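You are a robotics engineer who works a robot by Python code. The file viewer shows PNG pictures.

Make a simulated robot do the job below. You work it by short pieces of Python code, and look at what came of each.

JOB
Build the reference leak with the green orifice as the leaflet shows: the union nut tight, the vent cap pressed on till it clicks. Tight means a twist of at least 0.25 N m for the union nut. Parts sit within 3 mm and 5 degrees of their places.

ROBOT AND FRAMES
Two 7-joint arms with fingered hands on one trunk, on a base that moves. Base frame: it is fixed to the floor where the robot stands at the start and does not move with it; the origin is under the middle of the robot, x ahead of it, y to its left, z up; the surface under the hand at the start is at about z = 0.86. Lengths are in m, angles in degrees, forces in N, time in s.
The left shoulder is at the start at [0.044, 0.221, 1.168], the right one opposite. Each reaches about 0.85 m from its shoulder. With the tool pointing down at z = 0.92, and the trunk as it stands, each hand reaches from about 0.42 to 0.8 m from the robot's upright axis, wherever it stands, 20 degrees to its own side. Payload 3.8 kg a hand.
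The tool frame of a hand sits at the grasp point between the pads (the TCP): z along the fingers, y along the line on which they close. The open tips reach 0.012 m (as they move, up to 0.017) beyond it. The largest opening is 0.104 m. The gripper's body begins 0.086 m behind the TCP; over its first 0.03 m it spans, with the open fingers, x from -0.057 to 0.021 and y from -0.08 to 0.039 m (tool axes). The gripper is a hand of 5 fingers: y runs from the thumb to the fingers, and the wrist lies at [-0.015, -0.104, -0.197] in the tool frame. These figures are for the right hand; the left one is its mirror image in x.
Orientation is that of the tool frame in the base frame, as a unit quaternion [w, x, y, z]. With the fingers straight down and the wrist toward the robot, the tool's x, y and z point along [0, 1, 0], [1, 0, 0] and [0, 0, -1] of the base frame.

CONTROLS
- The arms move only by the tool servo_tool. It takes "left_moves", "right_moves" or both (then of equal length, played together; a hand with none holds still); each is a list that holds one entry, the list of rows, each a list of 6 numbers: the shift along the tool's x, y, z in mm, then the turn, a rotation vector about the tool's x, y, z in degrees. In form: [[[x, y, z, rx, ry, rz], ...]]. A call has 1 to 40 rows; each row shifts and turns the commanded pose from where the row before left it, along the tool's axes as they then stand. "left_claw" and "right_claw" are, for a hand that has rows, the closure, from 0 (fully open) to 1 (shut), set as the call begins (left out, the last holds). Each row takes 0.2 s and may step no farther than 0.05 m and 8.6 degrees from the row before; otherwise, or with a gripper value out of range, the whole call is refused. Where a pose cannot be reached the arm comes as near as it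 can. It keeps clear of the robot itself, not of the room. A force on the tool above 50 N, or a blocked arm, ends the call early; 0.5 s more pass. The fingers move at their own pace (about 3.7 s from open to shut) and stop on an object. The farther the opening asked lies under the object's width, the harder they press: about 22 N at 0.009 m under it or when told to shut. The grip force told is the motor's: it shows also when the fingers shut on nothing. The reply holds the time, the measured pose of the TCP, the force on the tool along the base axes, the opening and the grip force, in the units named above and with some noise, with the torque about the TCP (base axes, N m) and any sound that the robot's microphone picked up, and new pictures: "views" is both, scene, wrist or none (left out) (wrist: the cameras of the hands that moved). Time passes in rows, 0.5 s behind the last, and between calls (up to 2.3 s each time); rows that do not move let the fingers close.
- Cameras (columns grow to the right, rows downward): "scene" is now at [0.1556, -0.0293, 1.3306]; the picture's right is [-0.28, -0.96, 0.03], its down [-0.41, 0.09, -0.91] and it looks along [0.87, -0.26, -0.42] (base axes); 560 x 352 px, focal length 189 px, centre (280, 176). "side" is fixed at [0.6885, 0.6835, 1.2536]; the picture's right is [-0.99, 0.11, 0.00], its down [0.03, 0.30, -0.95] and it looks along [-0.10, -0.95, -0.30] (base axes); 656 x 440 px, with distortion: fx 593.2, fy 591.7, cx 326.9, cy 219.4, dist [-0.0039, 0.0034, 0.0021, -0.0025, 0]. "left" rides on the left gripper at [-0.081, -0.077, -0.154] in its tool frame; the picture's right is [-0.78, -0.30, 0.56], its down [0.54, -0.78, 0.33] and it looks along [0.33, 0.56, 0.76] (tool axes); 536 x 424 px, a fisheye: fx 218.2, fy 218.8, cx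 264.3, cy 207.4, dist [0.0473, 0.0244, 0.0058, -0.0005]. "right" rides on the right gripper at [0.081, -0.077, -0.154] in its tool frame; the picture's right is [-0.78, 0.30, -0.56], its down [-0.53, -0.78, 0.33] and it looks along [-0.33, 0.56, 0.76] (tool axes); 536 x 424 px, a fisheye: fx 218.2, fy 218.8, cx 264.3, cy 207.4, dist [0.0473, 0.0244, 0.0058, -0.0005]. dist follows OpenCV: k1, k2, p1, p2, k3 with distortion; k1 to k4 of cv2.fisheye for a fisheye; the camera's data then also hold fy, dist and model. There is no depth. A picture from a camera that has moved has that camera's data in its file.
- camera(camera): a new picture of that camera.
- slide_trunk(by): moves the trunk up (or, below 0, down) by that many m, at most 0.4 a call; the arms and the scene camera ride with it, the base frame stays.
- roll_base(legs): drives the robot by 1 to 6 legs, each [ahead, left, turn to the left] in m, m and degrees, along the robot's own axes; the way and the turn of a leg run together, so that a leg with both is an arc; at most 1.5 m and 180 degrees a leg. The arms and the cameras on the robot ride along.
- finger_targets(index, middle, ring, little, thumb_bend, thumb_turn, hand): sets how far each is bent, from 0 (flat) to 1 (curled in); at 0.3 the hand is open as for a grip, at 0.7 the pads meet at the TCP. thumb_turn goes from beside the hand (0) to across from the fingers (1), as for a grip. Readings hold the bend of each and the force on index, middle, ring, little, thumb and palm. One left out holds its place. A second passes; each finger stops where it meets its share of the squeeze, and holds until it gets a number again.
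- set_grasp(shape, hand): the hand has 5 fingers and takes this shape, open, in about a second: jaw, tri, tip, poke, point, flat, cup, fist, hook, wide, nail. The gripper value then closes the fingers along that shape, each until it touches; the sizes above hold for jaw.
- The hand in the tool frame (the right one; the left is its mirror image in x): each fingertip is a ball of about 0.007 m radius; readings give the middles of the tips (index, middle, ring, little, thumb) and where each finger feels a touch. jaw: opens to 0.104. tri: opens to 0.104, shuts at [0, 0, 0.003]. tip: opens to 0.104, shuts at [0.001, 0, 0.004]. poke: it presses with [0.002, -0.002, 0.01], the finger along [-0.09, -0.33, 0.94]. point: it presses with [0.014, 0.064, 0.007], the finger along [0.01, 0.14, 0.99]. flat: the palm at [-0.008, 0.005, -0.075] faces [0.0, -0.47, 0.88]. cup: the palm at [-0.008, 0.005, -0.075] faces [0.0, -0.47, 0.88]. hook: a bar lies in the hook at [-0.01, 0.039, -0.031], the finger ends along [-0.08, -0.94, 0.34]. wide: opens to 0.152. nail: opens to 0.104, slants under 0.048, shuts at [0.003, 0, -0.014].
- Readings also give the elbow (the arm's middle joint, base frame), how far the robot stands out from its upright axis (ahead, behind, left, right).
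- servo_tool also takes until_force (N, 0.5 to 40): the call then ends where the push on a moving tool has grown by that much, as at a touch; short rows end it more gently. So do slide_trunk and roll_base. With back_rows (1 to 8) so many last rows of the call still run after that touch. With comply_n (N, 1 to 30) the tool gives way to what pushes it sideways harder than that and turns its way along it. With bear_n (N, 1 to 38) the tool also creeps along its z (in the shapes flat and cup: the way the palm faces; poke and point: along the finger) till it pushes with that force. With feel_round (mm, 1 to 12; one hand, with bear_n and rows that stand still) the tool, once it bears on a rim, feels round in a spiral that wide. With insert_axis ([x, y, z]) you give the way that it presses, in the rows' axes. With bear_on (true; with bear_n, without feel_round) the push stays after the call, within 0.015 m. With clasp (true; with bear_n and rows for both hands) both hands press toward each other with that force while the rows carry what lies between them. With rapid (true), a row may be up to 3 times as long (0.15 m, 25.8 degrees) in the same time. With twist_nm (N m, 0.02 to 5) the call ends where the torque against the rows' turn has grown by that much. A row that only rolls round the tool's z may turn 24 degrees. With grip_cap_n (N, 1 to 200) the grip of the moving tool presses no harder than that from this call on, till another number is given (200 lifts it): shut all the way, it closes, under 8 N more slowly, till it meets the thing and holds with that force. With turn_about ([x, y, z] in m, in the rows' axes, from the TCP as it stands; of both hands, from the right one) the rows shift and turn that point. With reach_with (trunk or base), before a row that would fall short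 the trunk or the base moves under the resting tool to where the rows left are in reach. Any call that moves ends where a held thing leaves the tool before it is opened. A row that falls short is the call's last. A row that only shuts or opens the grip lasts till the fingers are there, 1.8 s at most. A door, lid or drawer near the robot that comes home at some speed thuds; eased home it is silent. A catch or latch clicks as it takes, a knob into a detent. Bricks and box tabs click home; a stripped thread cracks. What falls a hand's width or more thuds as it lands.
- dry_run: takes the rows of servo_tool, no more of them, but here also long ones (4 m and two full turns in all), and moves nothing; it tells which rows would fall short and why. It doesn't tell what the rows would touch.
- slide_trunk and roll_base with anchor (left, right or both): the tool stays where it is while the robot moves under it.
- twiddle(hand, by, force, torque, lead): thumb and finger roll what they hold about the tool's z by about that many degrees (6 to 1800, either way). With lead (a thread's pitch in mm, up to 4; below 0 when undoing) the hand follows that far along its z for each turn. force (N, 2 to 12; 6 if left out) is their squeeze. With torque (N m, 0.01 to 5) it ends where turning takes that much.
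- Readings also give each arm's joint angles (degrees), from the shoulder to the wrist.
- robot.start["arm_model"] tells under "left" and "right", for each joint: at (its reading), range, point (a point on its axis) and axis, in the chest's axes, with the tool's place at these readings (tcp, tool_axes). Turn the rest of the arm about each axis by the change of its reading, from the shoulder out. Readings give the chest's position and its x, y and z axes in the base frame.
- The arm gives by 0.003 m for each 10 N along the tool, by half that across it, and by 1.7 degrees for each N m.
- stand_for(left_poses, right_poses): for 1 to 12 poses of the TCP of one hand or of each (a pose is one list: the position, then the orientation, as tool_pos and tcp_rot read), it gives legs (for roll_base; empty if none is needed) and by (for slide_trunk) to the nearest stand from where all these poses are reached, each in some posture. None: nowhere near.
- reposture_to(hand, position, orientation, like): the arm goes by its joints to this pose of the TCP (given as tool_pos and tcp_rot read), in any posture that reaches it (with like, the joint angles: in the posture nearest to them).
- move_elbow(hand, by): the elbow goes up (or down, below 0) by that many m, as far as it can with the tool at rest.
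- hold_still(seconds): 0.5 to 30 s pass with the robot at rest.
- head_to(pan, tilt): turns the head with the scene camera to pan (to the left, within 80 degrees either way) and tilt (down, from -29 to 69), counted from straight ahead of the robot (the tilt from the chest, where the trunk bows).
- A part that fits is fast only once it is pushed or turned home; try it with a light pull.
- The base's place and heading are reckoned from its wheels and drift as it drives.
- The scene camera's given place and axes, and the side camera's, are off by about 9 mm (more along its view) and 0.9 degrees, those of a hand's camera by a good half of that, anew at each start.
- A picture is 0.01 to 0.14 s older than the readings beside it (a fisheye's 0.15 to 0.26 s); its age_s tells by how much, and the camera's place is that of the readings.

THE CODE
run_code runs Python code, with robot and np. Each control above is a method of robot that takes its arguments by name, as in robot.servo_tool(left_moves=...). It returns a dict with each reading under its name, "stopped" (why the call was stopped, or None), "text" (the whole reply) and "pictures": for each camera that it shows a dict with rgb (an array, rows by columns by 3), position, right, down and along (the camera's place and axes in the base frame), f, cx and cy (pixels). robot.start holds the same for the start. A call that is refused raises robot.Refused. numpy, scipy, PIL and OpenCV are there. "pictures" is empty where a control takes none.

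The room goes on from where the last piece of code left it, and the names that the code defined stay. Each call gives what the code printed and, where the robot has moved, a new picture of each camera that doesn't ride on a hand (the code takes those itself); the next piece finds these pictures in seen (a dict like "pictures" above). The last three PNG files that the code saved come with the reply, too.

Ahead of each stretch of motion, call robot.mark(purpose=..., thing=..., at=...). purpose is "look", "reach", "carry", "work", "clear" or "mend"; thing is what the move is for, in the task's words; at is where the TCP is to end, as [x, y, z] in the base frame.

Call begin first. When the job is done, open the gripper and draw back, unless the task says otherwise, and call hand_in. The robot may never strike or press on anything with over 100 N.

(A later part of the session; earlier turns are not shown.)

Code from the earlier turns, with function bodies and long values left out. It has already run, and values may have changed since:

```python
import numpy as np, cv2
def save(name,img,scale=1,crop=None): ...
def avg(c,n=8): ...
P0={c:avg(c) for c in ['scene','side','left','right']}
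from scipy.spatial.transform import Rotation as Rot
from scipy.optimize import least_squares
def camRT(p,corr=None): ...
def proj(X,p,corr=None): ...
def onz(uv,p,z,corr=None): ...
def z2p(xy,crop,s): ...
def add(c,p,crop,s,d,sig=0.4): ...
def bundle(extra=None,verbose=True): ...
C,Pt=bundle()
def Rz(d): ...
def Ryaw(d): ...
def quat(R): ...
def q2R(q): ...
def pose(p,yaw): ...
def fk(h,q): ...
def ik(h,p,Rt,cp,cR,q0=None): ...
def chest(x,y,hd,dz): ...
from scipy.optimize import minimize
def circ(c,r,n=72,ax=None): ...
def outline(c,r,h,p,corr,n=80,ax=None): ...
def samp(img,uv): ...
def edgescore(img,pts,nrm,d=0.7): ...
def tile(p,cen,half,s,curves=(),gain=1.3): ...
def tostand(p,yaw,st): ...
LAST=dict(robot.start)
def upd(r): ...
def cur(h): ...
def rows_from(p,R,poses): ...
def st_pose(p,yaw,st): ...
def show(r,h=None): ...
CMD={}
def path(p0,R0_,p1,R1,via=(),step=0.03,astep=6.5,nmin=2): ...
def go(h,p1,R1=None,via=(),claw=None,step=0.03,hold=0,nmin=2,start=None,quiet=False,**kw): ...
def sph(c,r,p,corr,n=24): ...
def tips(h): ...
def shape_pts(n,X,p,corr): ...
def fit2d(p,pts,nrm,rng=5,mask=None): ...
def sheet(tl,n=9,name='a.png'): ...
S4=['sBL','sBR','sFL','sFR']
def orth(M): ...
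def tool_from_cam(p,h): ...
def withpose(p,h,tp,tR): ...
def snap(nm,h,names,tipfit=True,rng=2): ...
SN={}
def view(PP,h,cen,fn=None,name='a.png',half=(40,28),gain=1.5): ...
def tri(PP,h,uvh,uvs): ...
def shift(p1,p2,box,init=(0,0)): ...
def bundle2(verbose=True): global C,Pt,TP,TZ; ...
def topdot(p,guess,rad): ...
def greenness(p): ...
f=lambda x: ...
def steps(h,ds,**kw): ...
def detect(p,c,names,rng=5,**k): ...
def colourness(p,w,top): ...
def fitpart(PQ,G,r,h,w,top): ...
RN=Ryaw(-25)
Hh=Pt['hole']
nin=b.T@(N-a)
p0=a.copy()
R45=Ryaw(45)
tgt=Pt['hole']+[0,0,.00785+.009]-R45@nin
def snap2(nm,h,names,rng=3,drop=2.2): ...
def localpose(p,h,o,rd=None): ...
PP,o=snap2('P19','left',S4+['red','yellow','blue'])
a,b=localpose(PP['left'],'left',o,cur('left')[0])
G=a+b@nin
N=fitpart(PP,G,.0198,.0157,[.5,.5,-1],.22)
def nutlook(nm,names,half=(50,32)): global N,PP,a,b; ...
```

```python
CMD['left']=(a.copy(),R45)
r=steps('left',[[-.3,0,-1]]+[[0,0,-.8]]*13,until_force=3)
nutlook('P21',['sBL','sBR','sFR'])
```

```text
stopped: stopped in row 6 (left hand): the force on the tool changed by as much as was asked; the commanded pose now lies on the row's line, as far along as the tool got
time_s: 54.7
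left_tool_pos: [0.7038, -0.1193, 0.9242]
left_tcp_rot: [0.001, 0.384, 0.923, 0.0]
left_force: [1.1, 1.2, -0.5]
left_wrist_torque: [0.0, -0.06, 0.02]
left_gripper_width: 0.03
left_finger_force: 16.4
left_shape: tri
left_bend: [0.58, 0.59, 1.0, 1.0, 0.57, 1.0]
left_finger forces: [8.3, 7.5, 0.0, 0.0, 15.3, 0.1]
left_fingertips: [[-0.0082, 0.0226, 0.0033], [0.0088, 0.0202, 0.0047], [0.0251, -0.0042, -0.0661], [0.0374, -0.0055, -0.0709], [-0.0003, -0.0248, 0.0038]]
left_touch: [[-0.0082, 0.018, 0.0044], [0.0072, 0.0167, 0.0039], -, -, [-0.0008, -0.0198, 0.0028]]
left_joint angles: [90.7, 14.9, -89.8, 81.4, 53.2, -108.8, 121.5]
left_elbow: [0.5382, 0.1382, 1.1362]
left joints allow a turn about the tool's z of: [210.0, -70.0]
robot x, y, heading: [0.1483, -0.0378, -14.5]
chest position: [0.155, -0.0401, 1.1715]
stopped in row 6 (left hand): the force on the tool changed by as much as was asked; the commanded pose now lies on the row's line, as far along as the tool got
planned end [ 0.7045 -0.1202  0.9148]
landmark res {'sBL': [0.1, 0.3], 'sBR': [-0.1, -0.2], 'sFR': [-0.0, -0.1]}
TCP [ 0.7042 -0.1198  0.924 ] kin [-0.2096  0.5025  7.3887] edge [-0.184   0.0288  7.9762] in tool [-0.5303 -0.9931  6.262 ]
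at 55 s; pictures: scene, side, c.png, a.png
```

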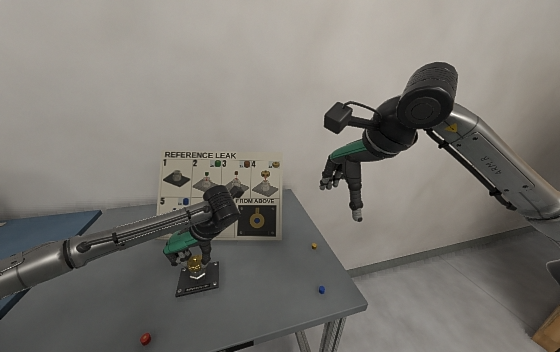

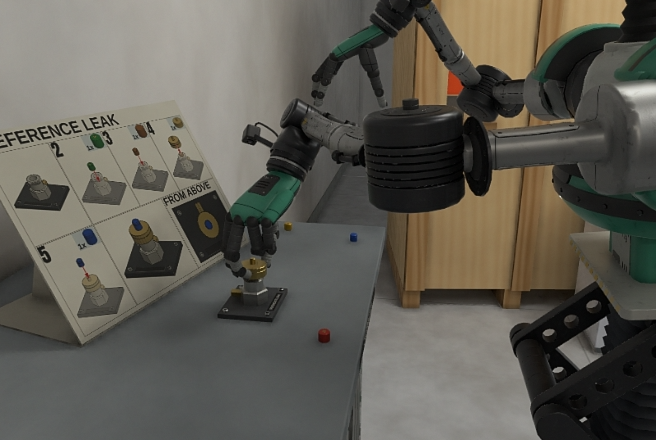

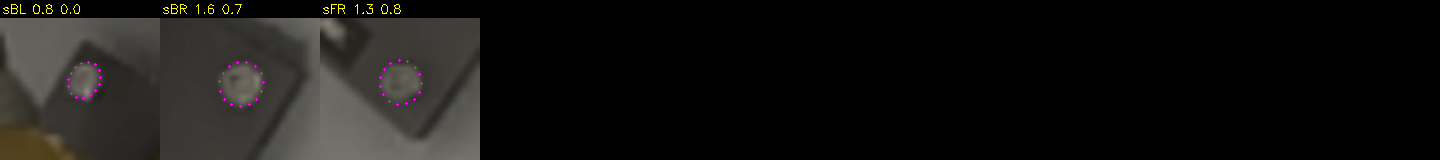

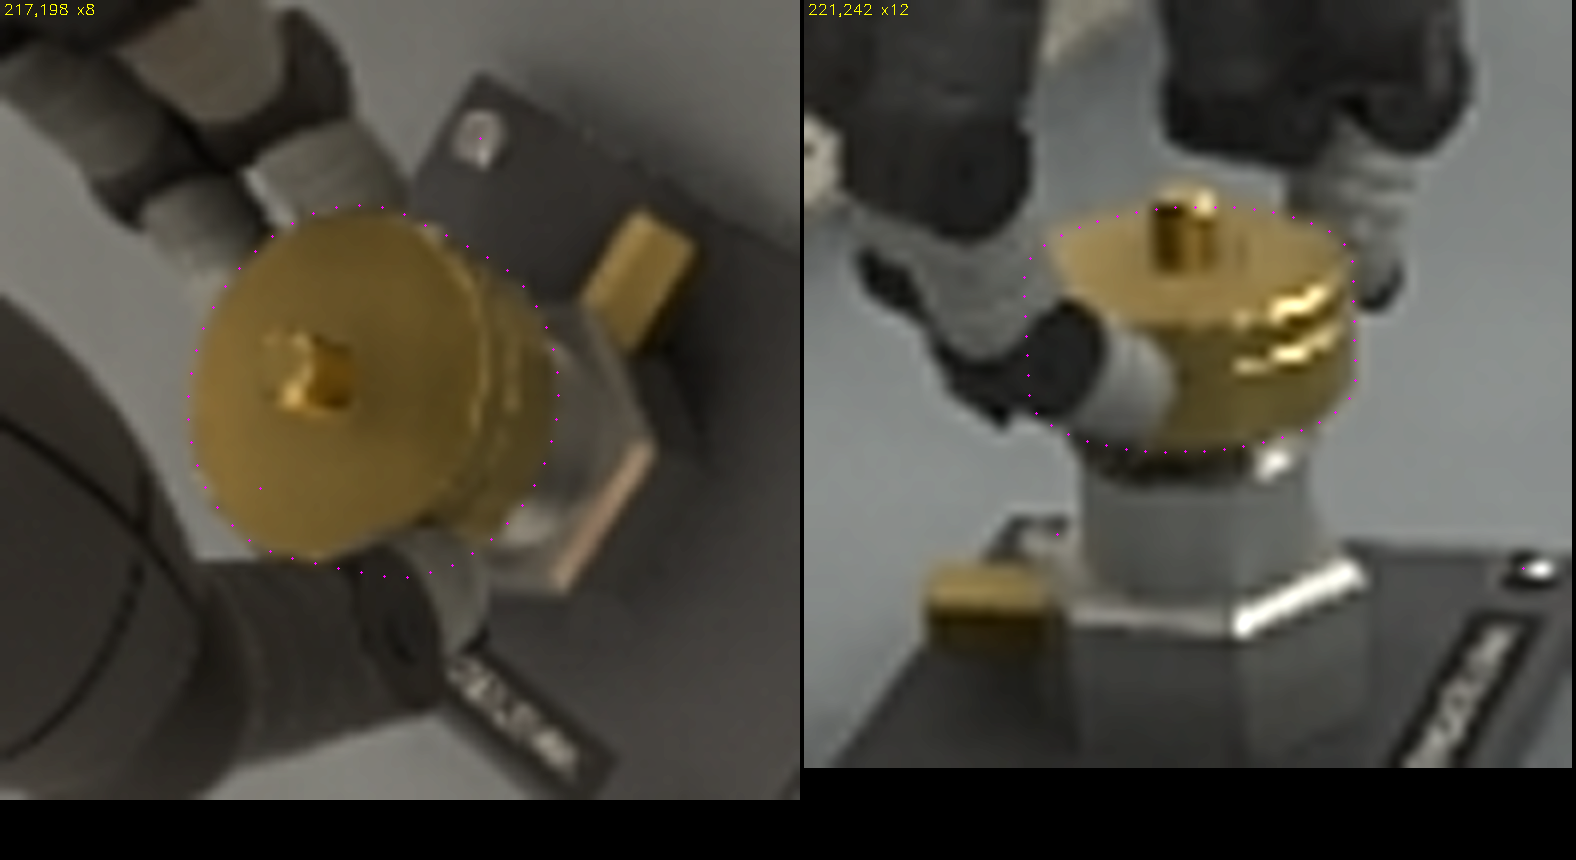

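```python
robot.mark(purpose='work',thing='union nut',at=list(a))
r=steps('left',[[0,0,0]]*6,bear_n=4)
nutlook('P22',['sBL','sBR','sFR'])
```

```text
stopped: None
time_s: 56.3
left_tool_pos: [0.7039, -0.1197, 0.9232]
left_tcp_rot: [-0.001, 0.384, 0.923, 0.002]
left_force: [-1.4, 1.3, 5.3]
left_mean force: [-0.33, 0.66, 2.61]
left_wrist_torque: [0.04, -0.04, 0.0]
left_gripper_width: 0.0302
left_finger_force: 15.4
left_shape: tri
left_bend: [0.58, 0.59, 1.0, 1.0, 0.57, 1.0]
left_finger forces: [8.4, 7.8, 0.0, 0.0, 15.5, 0.0]
left_fingertips: [[-0.0082, 0.0226, 0.0033], [0.0088, 0.0202, 0.0047], [0.0251, -0.0042, -0.0661], [0.0374, -0.0055, -0.0709], [-0.0003, -0.0248, 0.0038]]
left_touch: [[-0.0085, 0.0177, 0.0047], [0.007, 0.0168, 0.0036], -, -, [-0.0004, -0.0199, 0.0033]]
left_joint angles: [90.6, 14.6, -89.8, 80.9, 53.3, -108.8, 121.1]
left_elbow: [0.5394, 0.1373, 1.1356]
left joints allow a turn about the tool's z of: [200.0, -70.0]
robot x, y, heading: [0.1483, -0.0378, -14.5]
chest position: [0.1546, -0.0401, 1.1716]
planned end [ 0.7038 -0.1193  0.9242]
landmark res {'sBL': [-0.0, 0.3], 'sBR': [-0.0, -0.1], 'sFR': [-0.0, -0.1]}
TCP [ 0.7044 -0.1198  0.9235] kin [-0.0361  0.4824  6.8836] edge [ 0.1293 -0.0615  7.9486] in tool [-0.6744 -0.9427  5.7822]
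at 56 s; pictures: scene, side, c.png, a.png
```

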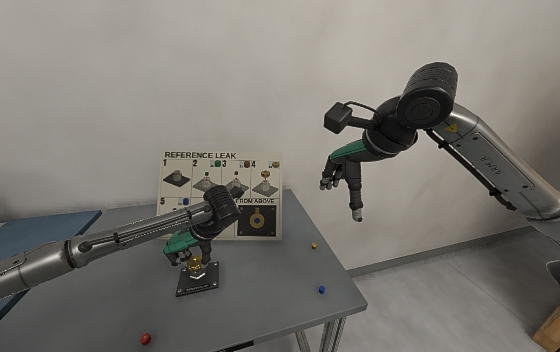

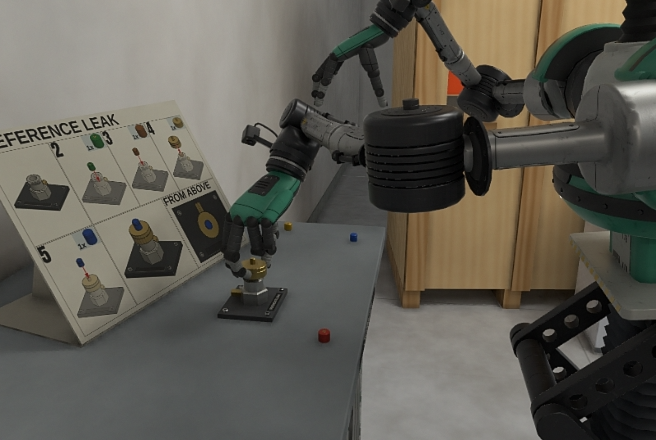

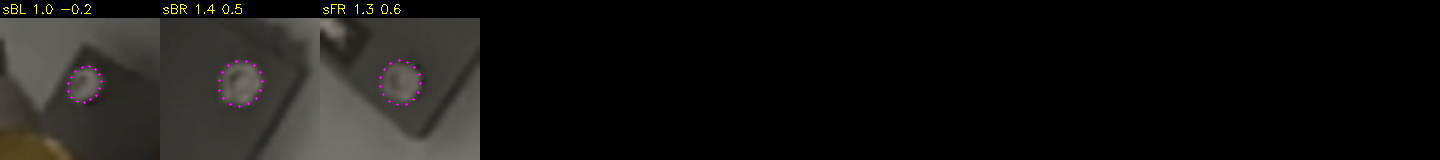

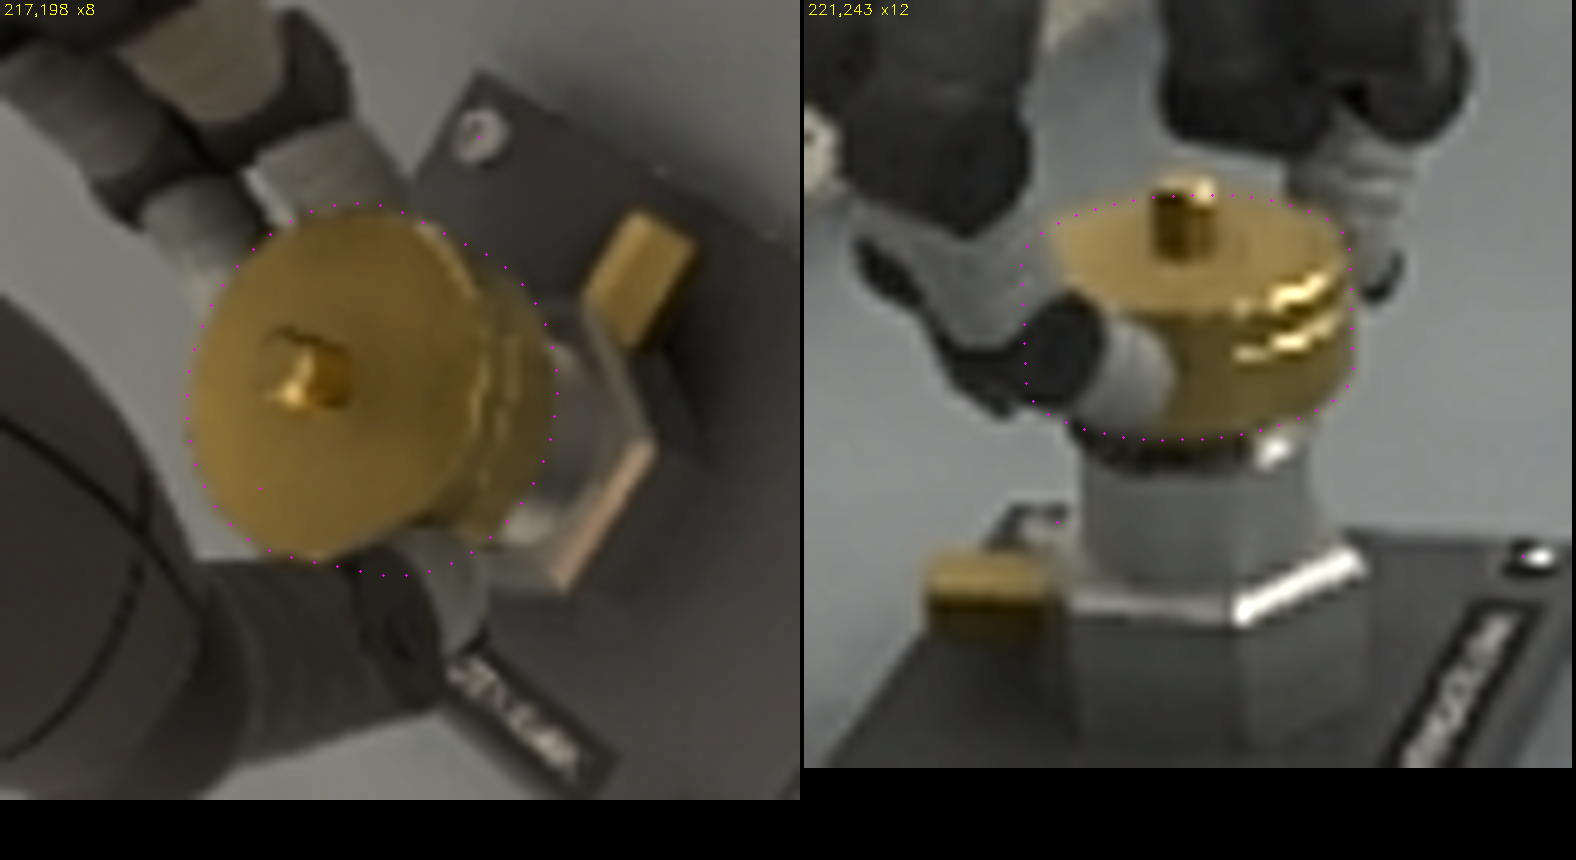

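```python
def turn(deg,per=8,**kw):
    n=int(np.ceil(abs(deg)/per)); r=robot.servo_tool(left_moves=[[[0,0,0,0,0,deg/n]]*n],turn_about=TA,**kw); show(r,'left')
    R=cur('left')[1]; print('yaw',np.degrees(np.arctan2(R[1,1],R[0,1])),'tilt',np.degrees(R[:2,2])); CMD['left']=None; return r
TA=[-0.0004,-0.0009,0.0]
r=turn(90,7.5,bear_n=4,twist_nm=0.2)
nutlook('P23',['sBL','sBR','sFR','sFL','red'])
```

```text
stopped: None
time_s: 59.1
left_tool_pos: [0.7047, -0.1208, 0.9219]
left_tcp_rot: [0.0, 0.924, 0.383, 0.002]
left_force: [1.5, 3.2, 3.8]
left_wrist_torque: [0.01, -0.02, 0.03]
left_gripper_width: 0.0295
left_finger_force: 16.0
left_shape: tri
left_bend: [0.58, 0.59, 1.0, 1.0, 0.58, 1.0]
left_finger forces: [6.6, 8.0, 0.1, 0.0, 15.4, 0.0]
left_fingertips: [[-0.0099, 0.022, 0.0027], [0.0096, 0.0212, 0.0044], [0.0251, -0.0042, -0.0661], [0.0374, -0.0055, -0.0709], [-0.0002, -0.0238, 0.0035]]
left_touch: [[-0.0083, 0.0178, 0.0035], [0.0087, 0.0169, 0.0037], -, -, [0.0001, -0.0182, 0.0028]]
left_joint angles: [89.7, 41.2, -89.1, 100.5, 63.0, -55.8, 36.0]
left_elbow: [0.524, 0.2715, 1.1388]
left joints allow a turn about the tool's z of: [110.0, -150.0]
robot x, y, heading: [0.1483, -0.0377, -14.5]
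chest position: [0.1543, -0.0397, 1.1726]
yaw -44.97193676329894 tilt [0.2117 0.0877]
landmark res {'sBL': [3.7, 1.9], 'sBR': [-1.3, 0.1], 'sFR': [0.0, -2.4], 'sFL': [3.0, 0.1], 'red': [7.5, -0.1]}
TCP [ 0.7048 -0.1213  0.9225] kin [ 0.0847 -0.0453  5.8551] edge [0.2574 0.2254 7.3644] in tool [ 0.1488 -0.7422  5.3411]
at 59 s; pictures: scene, side, c.png, a.png
```

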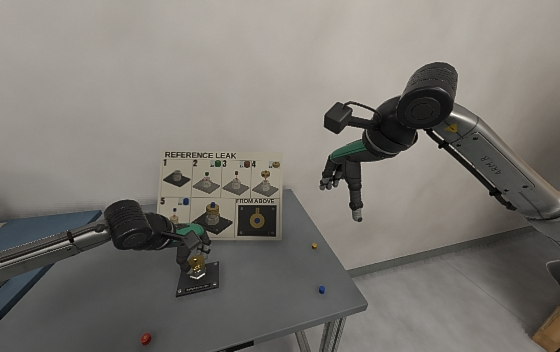

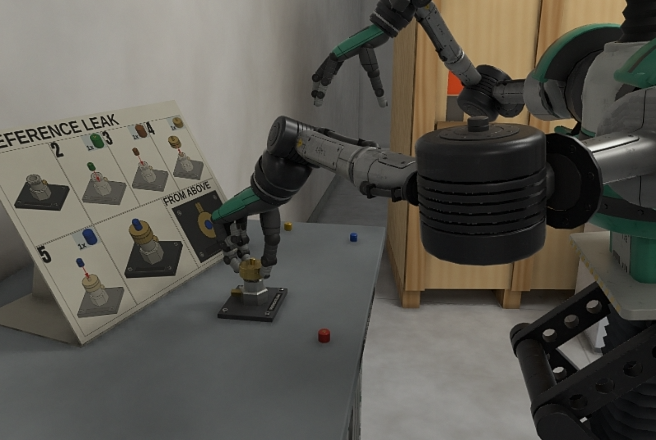

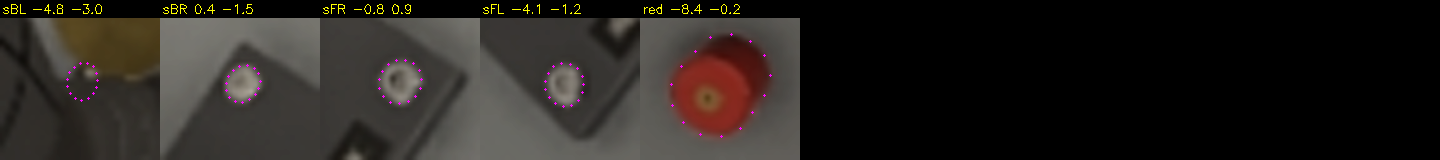

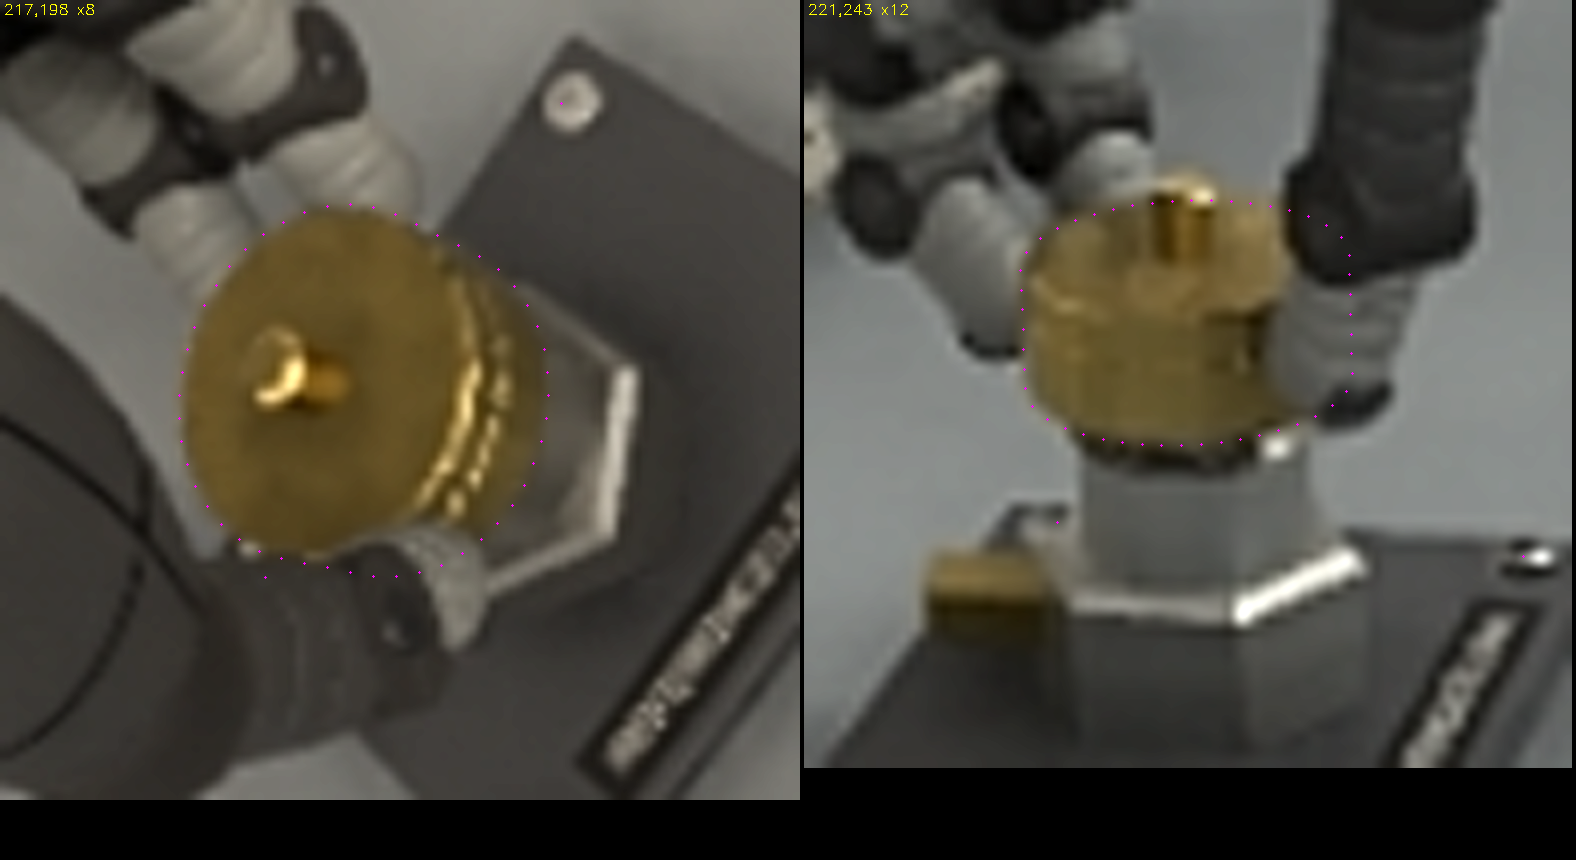

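```python
r=turn(90,7.5,bear_n=2.5,twist_nm=0.2)
nutlook('P24',[])
print('plate shift',shift(P0['side'],PP['side'],(215,305,280,325)))
```

```text
stopped: None
time_s: 62.0
left_tool_pos: [0.7029, -0.1231, 0.924]
left_tcp_rot: [0.001, 0.923, -0.385, 0.001]
left_force: [3.7, 1.1, 1.7]
left_wrist_torque: [0.01, -0.04, 0.02]
left_gripper_width: 0.0294
left_finger_force: 16.4
left_shape: tri
left_bend: [0.59, 0.6, 1.0, 1.0, 0.57, 1.0]
left_finger forces: [7.5, 7.9, 0.1, 0.0, 16.8, 0.0]
left_fingertips: [[-0.0094, 0.0226, 0.0042], [0.0102, 0.0199, 0.0038], [0.0251, -0.0042, -0.0661], [0.0374, -0.0055, -0.0709], [-0.0007, -0.0256, 0.0028]]
left_touch: [[-0.0069, 0.0184, 0.0044], [0.0088, 0.0164, 0.0046], -, -, [-0.0015, -0.0197, 0.0025]]
left_joint angles: [85.3, 18.2, -75.0, 50.8, 111.6, -91.1, -88.9]
left_elbow: [0.5402, 0.1546, 1.1165]
left joints allow a turn about the tool's z of: [20.0, -240.0]
robot x, y, heading: [0.1483, -0.0378, -14.5]
chest position: [0.1548, -0.0399, 1.1726]
yaw -135.28388079402757 tilt [ 0.0616 -0.1499]
landmark res {}
TCP [ 0.7035 -0.1233  0.9233] kin [-0.2931 -1.8256  6.6555] edge [ 0.492  -3.0901  5.6488] in tool [ 1.2744 -0.346   7.8585]
plate shift [-0.0725 -0.0319  1.1257]
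at 62 s; pictures: scene, side, a.png
```

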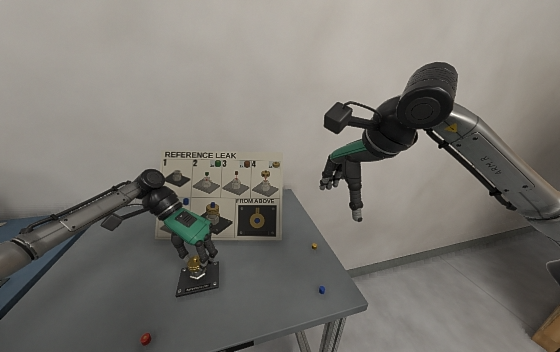

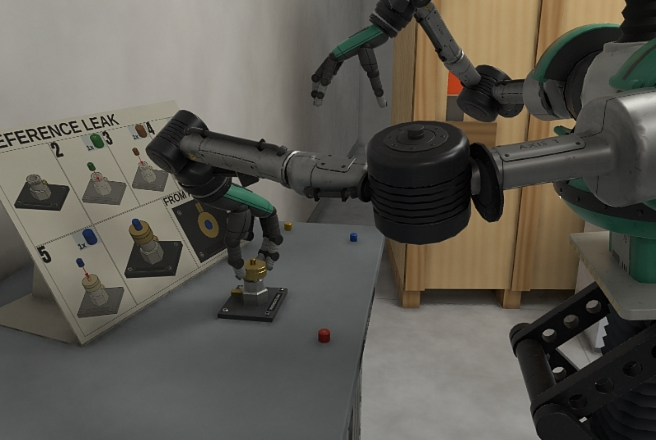

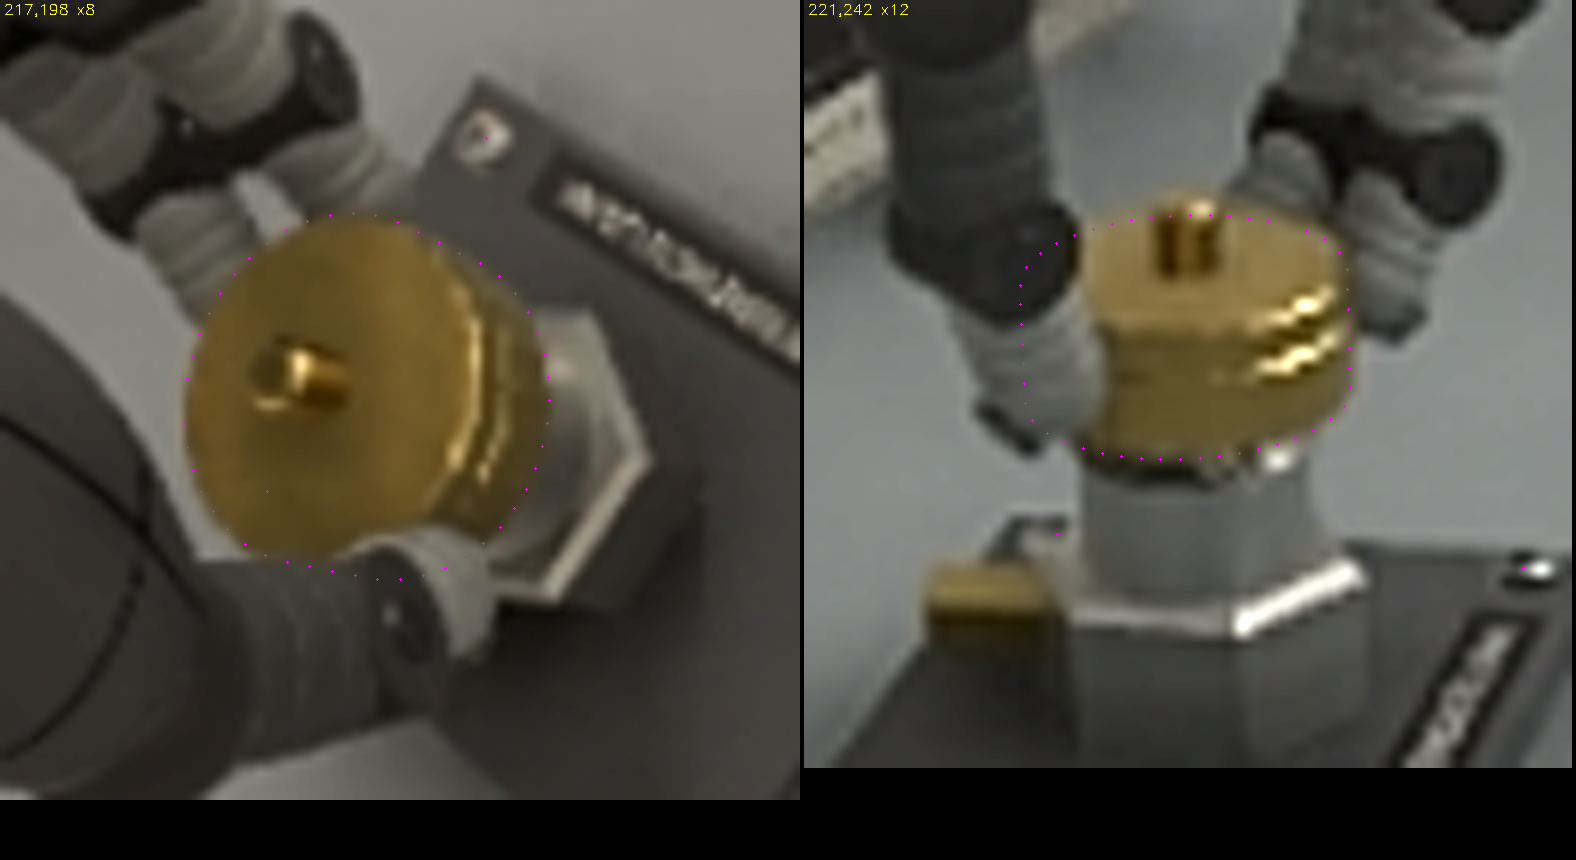

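```python
def nutz(p):
    ims=colourness(p,[.5,.5,-1],.22); rg=p['rgb'].astype(float); best=None
    def f(x):
        ol=outline(Pt['hole']+[x[0]/1e3,0,x[1]/1e3],.0198,.0157,p,C['side']); return -np.sqrt(edgescore(ims,*ol,1)).mean()-np.sqrt(edgescore(rg,*ol,.8)).mean()
    z0=min(np.arange(-4,11,.5),key=lambda z:f([0,z]))
    return minimize(f,[0,z0],method='Nelder-Mead',options=dict(initial_simplex=[[0,z0],[.4,z0],[0,z0+.4]])).x
for k in ['P22','P23','P24']: print(k,nutz(SN[k]['side']))
def windback(yaw1,dz=0.0,corr=None):
    p0,R_=cur('left'); y0=np.degrees(np.arctan2(R_[1,1],R_[0,1])); deg=-(yaw1-y0); n=int(np.ceil(abs(deg)/17))
    w=np.ones(n+1); w[0]=w[-1]=.5; w=w/w.sum()*deg
    rows=[[0]*6]+[[0,0,0,0,0,float(v)] for v in w]+[[0]*6]
    r=robot.servo_tool(left_moves=[rows],left_claw=0.52); show(r,'left'); CMD['left']=None; return r
robot.mark(purpose='work',thing='union nut',at=list(Pt['hole']+[0,0,.013]))
r=windback(45)
nutlook('P25',['sBL','sBR','sFR']); print(nutz(PP['side']))
```

```text
P22 [0.2736 7.9831]
P23 [0.557  7.6074]
P24 [0.1586 7.2385]
stopped: None
time_s: 66.5
left_tool_pos: [0.7028, -0.1224, 0.9212]
left_tcp_rot: [0.0, 0.379, 0.925, -0.001]
left_force: [0.4, 0.1, -1.0]
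left_wrist_torque: [-0.01, -0.02, -0.03]
left_gripper_width: 0.0494
left_finger_force: 0.0
left_shape: tri
left_bend: [0.51, 0.51, 0.95, 0.96, 0.52, 1.0]
left_finger forces: [0.0, 0.0, 0.0, 0.1, 0.0, 0.1]
left_fingertips: [[-0.0094, 0.0318, 0.0042], [0.0087, 0.0317, 0.0032], [0.0247, -0.0074, -0.0552], [0.0366, -0.0085, -0.0628], [0.0003, -0.0336, 0.0027]]
left_joint angles: [86.4, 14.0, -84.7, 80.6, 48.2, -111.5, 119.6]
left_elbow: [0.5375, 0.1335, 1.12]
left joints allow a turn about the tool's z of: [210.0, -60.0]
robot x, y, heading: [0.1483, -0.0378, -14.5]
chest position: [0.1543, -0.0396, 1.1737]
landmark res {'sBL': [0.2, -0.4], 'sBR': [-0.1, 0.1], 'sFR': [-0.1, -0.0]}
TCP [ 0.7042 -0.1222  0.9229] kin [-0.2783 -1.9541  6.3352] edge [-0.3146 -0.3481  7.5727] in tool [0.9801 0.4378 5.6102]
[-0.3986  7.8821]
at 67 s; pictures: scene, side, c.png, a.png
```

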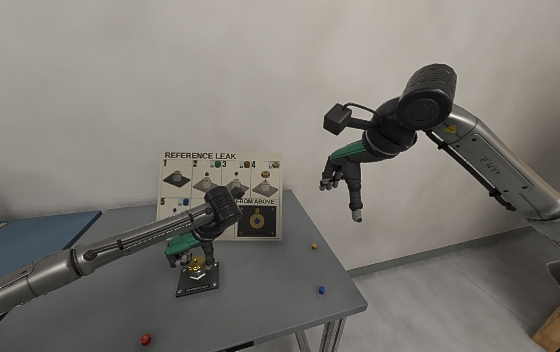

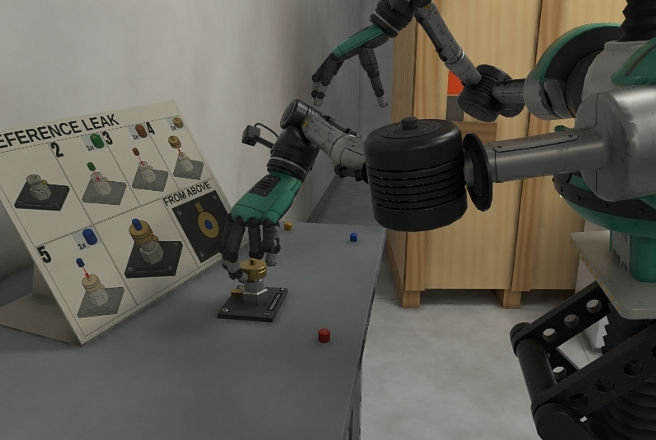

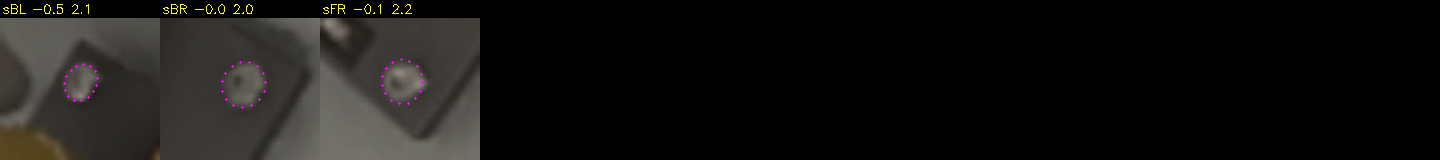

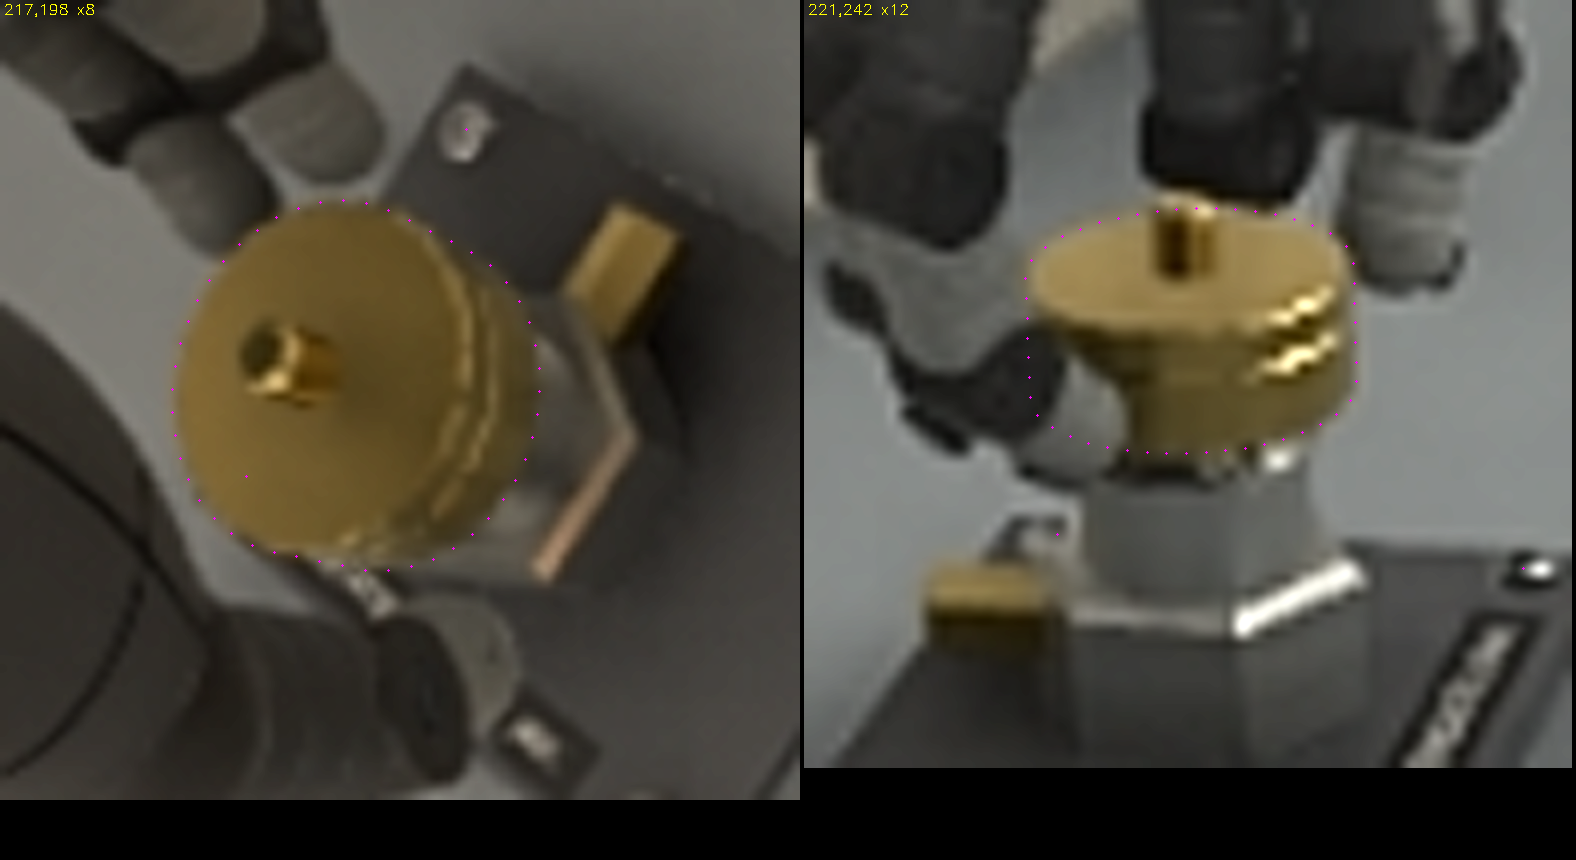

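```python
CMD['left']=(a.copy(),b)
d=(np.array([0.7045,-0.1202,0.9231])-a)*1000
r=steps('left',[d,[0,0,0],[0,0,0]],claw=1.0,grip_cap_n=12)
TA=[-0.0004,-0.0005,0]
r=turn(180,8.5,bear_n=2.5,twist_nm=0.15)
nutlook('P26',[]); print(nutz(PP['side']))
print('nut shift',shift(SN['P24']['side'],PP['side'],(248,256,267,275)),'plate shift',shift(P0['side'],PP['side'],(215,305,280,325)))
```

```text
stopped: None
time_s: 68.3
left_tool_pos: [0.7027, -0.1196, 0.9224]
left_tcp_rot: [-0.002, 0.381, 0.925, -0.001]
left_force: [0.8, 2.5, 0.4]
left_mean force: [0.57, 0.95, 0.04]
left_wrist_torque: [0.02, -0.04, 0.04]
left_gripper_width: 0.0313
left_finger_force: 11.2
left_shape: tri
left_bend: [0.57, 0.59, 1.0, 1.0, 0.57, 1.0]
left_finger forces: [5.0, 4.3, 0.1, 0.1, 7.3, 0.0]
left_fingertips: [[-0.0098, 0.0244, 0.0035], [0.0079, 0.022, 0.0045], [0.0252, -0.0057, -0.0621], [0.0359, -0.0075, -0.0678], [-0.0006, -0.0249, 0.0033]]
left_touch: [[-0.0083, 0.0192, 0.0039], [0.0061, 0.0166, 0.0035], -, -, [-0.0009, -0.0197, 0.003]]
left_joint angles: [89.0, 14.7, -87.5, 81.1, 51.5, -110.2, 120.7]
left_elbow: [0.542, 0.1346, 1.1272]
left joints allow a turn about the tool's z of: [210.0, -70.0]
robot x, y, heading: [0.1483, -0.0377, -14.5]
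chest position: [0.1553, -0.0403, 1.1723]
planned end [ 0.7045 -0.1202  0.9231]
stopped: None
time_s: 73.3
left_tool_pos: [0.704, -0.1223, 0.9204]
left_tcp_rot: [0.001, 0.924, -0.383, 0.002]
left_force: [3.3, -2.0, 2.5]
left_wrist_torque: [0.04, -0.05, 0.0]
left_gripper_width: 0.0319
left_finger_force: 12.0
left_shape: tri
left_bend: [0.59, 0.6, 1.0, 1.0, 0.56, 1.0]
left_finger forces: [7.1, 7.4, 0.0, 0.0, 12.6, 0.1]
left_fingertips: [[-0.01, 0.0216, 0.0031], [0.0089, 0.0199, 0.0039], [0.0247, -0.0038, -0.0644], [0.0373, -0.0052, -0.0715], [-0.0003, -0.0261, 0.0027]]
left_touch: [[-0.0064, 0.0173, 0.0038], [0.007, 0.0167, 0.0039], -, -, [0.0003, -0.0206, 0.0034]]
left_joint angles: [84.7, 18.4, -74.1, 51.5, 110.5, -90.9, -88.4]
left_elbow: [0.5401, 0.1549, 1.1138]
left joints allow a turn about the tool's z of: [30.0, -250.0]
robot x, y, heading: [0.1483, -0.0378, -14.5]
chest position: [0.1553, -0.0406, 1.1723]
yaw -135.02826565319114 tilt [ 0.1678 -0.1936]
landmark res {}
TCP [ 0.7036 -0.1238  0.9206] kin [-0.1176 -2.2877  3.9996] edge [ 0.8056 -2.8911  4.9553] in tool [ 0.9101 -0.9036  5.8982]
[0.2193 6.269 ]
nut shift [0.1165 0.4877 0.989 ] plate shift [-0.0647 -0.0257  1.1244]
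at 73 s; pictures: scene, side, a.png
```

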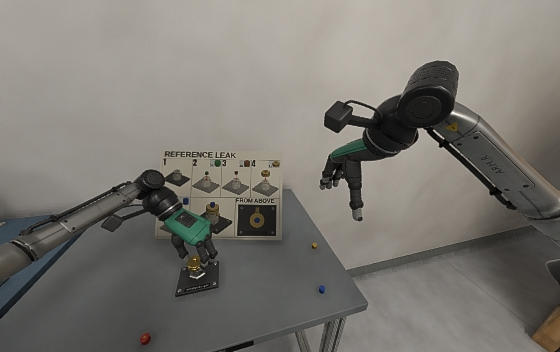

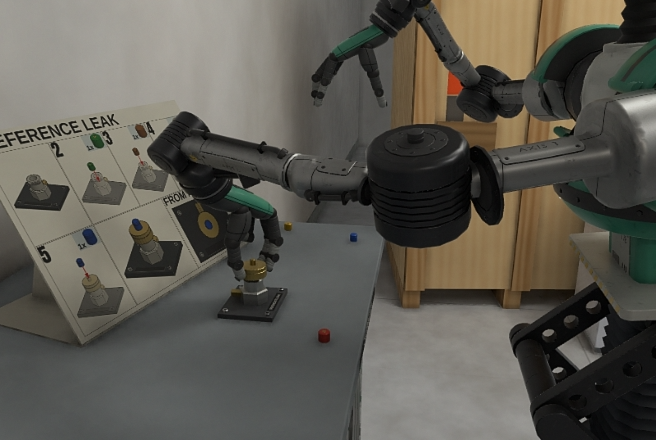

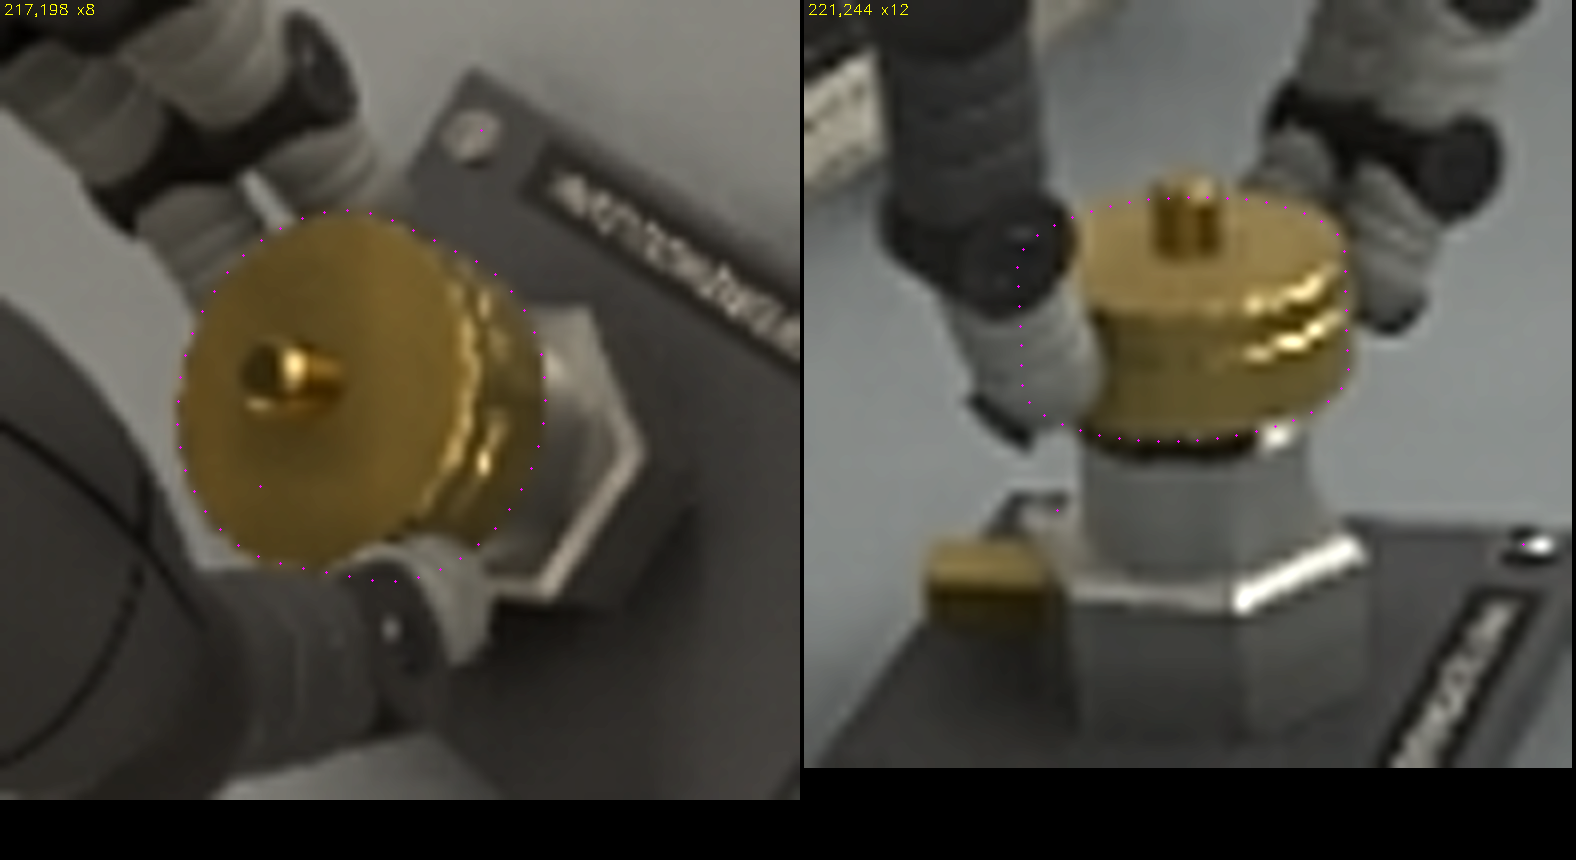

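```python
def windback(yaw1,up=0.0):
    p0,R_=cur('left'); y0=np.degrees(np.arctan2(R_[1,1],R_[0,1])); deg=-(yaw1-y0); n=int(np.ceil(abs(deg)/17))
    w=np.ones(n+1); w[0]=w[-1]=.5; w=w/w.sum()*deg
    sh=R_.T@(R_@np.array(TA)-Ryaw(yaw1)@np.array(TA))*1000
    rows=[[0]*6]+[[float(sh[0]),float(sh[1]),-up,0,0,float(w[0])]]+[[0,0,0,0,0,float(v)] for v in w[1:]]+[[0]*6]
    r=robot.servo_tool(left_moves=[rows],left_claw=0.54); upd(r); print('back:',r['stopped'],r['left_tool_pos'],r['left_force']); CMD['left']=None; return r
def stroke(nm,znut,cap=12):
    windback(45,up=1.0)
    nutlook(nm+'a',['sBL','sBR','sFR'])
    CMD['left']=(a.copy(),b); d=(np.array([0.7046,-0.1201,Pt['hole'][2]+znut/1e3+0.0060])-a)*1000; print('trim',d); assert np.abs(d).max()<4
    r=robot.servo_tool(left_moves=[[list(b.T@d)+[0,0,0],[0]*6,[0]*6]],left_claw=1.0,grip_cap_n=cap); upd(r); print(r['left_finger forces'],r['left_force'])
    r=turn(180,8.5,bear_n=2,twist_nm=0.15)
    nutlook(nm,[]); print(nutz(PP['side']))
    print('nut shift',shift(SN['P24']['side'],PP['side'],(248,256,267,275),init=(0,1)),'plate shift',shift(P0['side'],PP['side'],(215,305,280,325)))
    return r
r=stroke('P27',6.45)
```

```text
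back: None [0.7014, -0.1207, 0.9198] [-0.2, 0.6, -0.4]
landmark res {'sBL': [0.1, -0.1], 'sBR': [-0.1, -0.1], 'sFR': [0.0, 0.1]}
TCP [ 0.7031 -0.1205  0.9198] kin [-1.4031 -0.2221  3.2408] edge [-0.0868  0.1974  6.4653] in tool [-0.813   0.5413  3.6222]
trim [1.5237 0.4177 2.3611]
[2.1, 1.9, 0.0, 0.0, 4.1, 0.1] [-0.1, -0.7, 0.0]
stopped: None
time_s: 84.2
left_tool_pos: [0.7054, -0.122, 0.9197]
left_tcp_rot: [0.001, 0.925, -0.381, -0.001]
left_force: [2.0, -3.6, 1.2]
left_wrist_torque: [-0.03, 0.0, 0.03]
left_gripper_width: 0.0296
left_finger_force: 12.2
left_shape: tri
left_bend: [0.58, 0.59, 1.0, 1.0, 0.58, 1.0]
left_finger forces: [5.6, 7.9, 0.0, 0.0, 11.6, 0.0]
left_fingertips: [[-0.0089, 0.0215, 0.0034], [0.0095, 0.0221, 0.0034], [0.0246, -0.0055, -0.0654], [0.0373, -0.0058, -0.0704], [0.001, -0.0262, 0.0032]]
left_touch: [[-0.0066, 0.0178, 0.0033], [0.0067, 0.0177, 0.0033], -, -, [0.0012, -0.0195, 0.0033]]
left_joint angles: [84.6, 18.3, -73.9, 50.9, 110.5, -91.2, -88.4]
left_elbow: [0.5384, 0.1554, 1.1159]
left joints allow a turn about the tool's z of: [20.0, -240.0]
robot x, y, heading: [0.1483, -0.0378, -14.5]
chest position: [0.1543, -0.0406, 1.1723]
yaw -134.77264984048668 tilt [-0.1495 -0.0623]
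landmark res {}
TCP [ 0.7043 -0.1222  0.9208] kin [ 0.5632 -0.6616  4.2276] edge [ 0.9065 -2.673   4.2747] in tool [1.4865 0.5071 6.8026]
[0.2012 5.7716]
nut shift [0.1178 1.002  0.9759] plate shift [-0.0659 -0.0273  1.126 ]
at 84 s; pictures: scene, side, c.png, a.png
```

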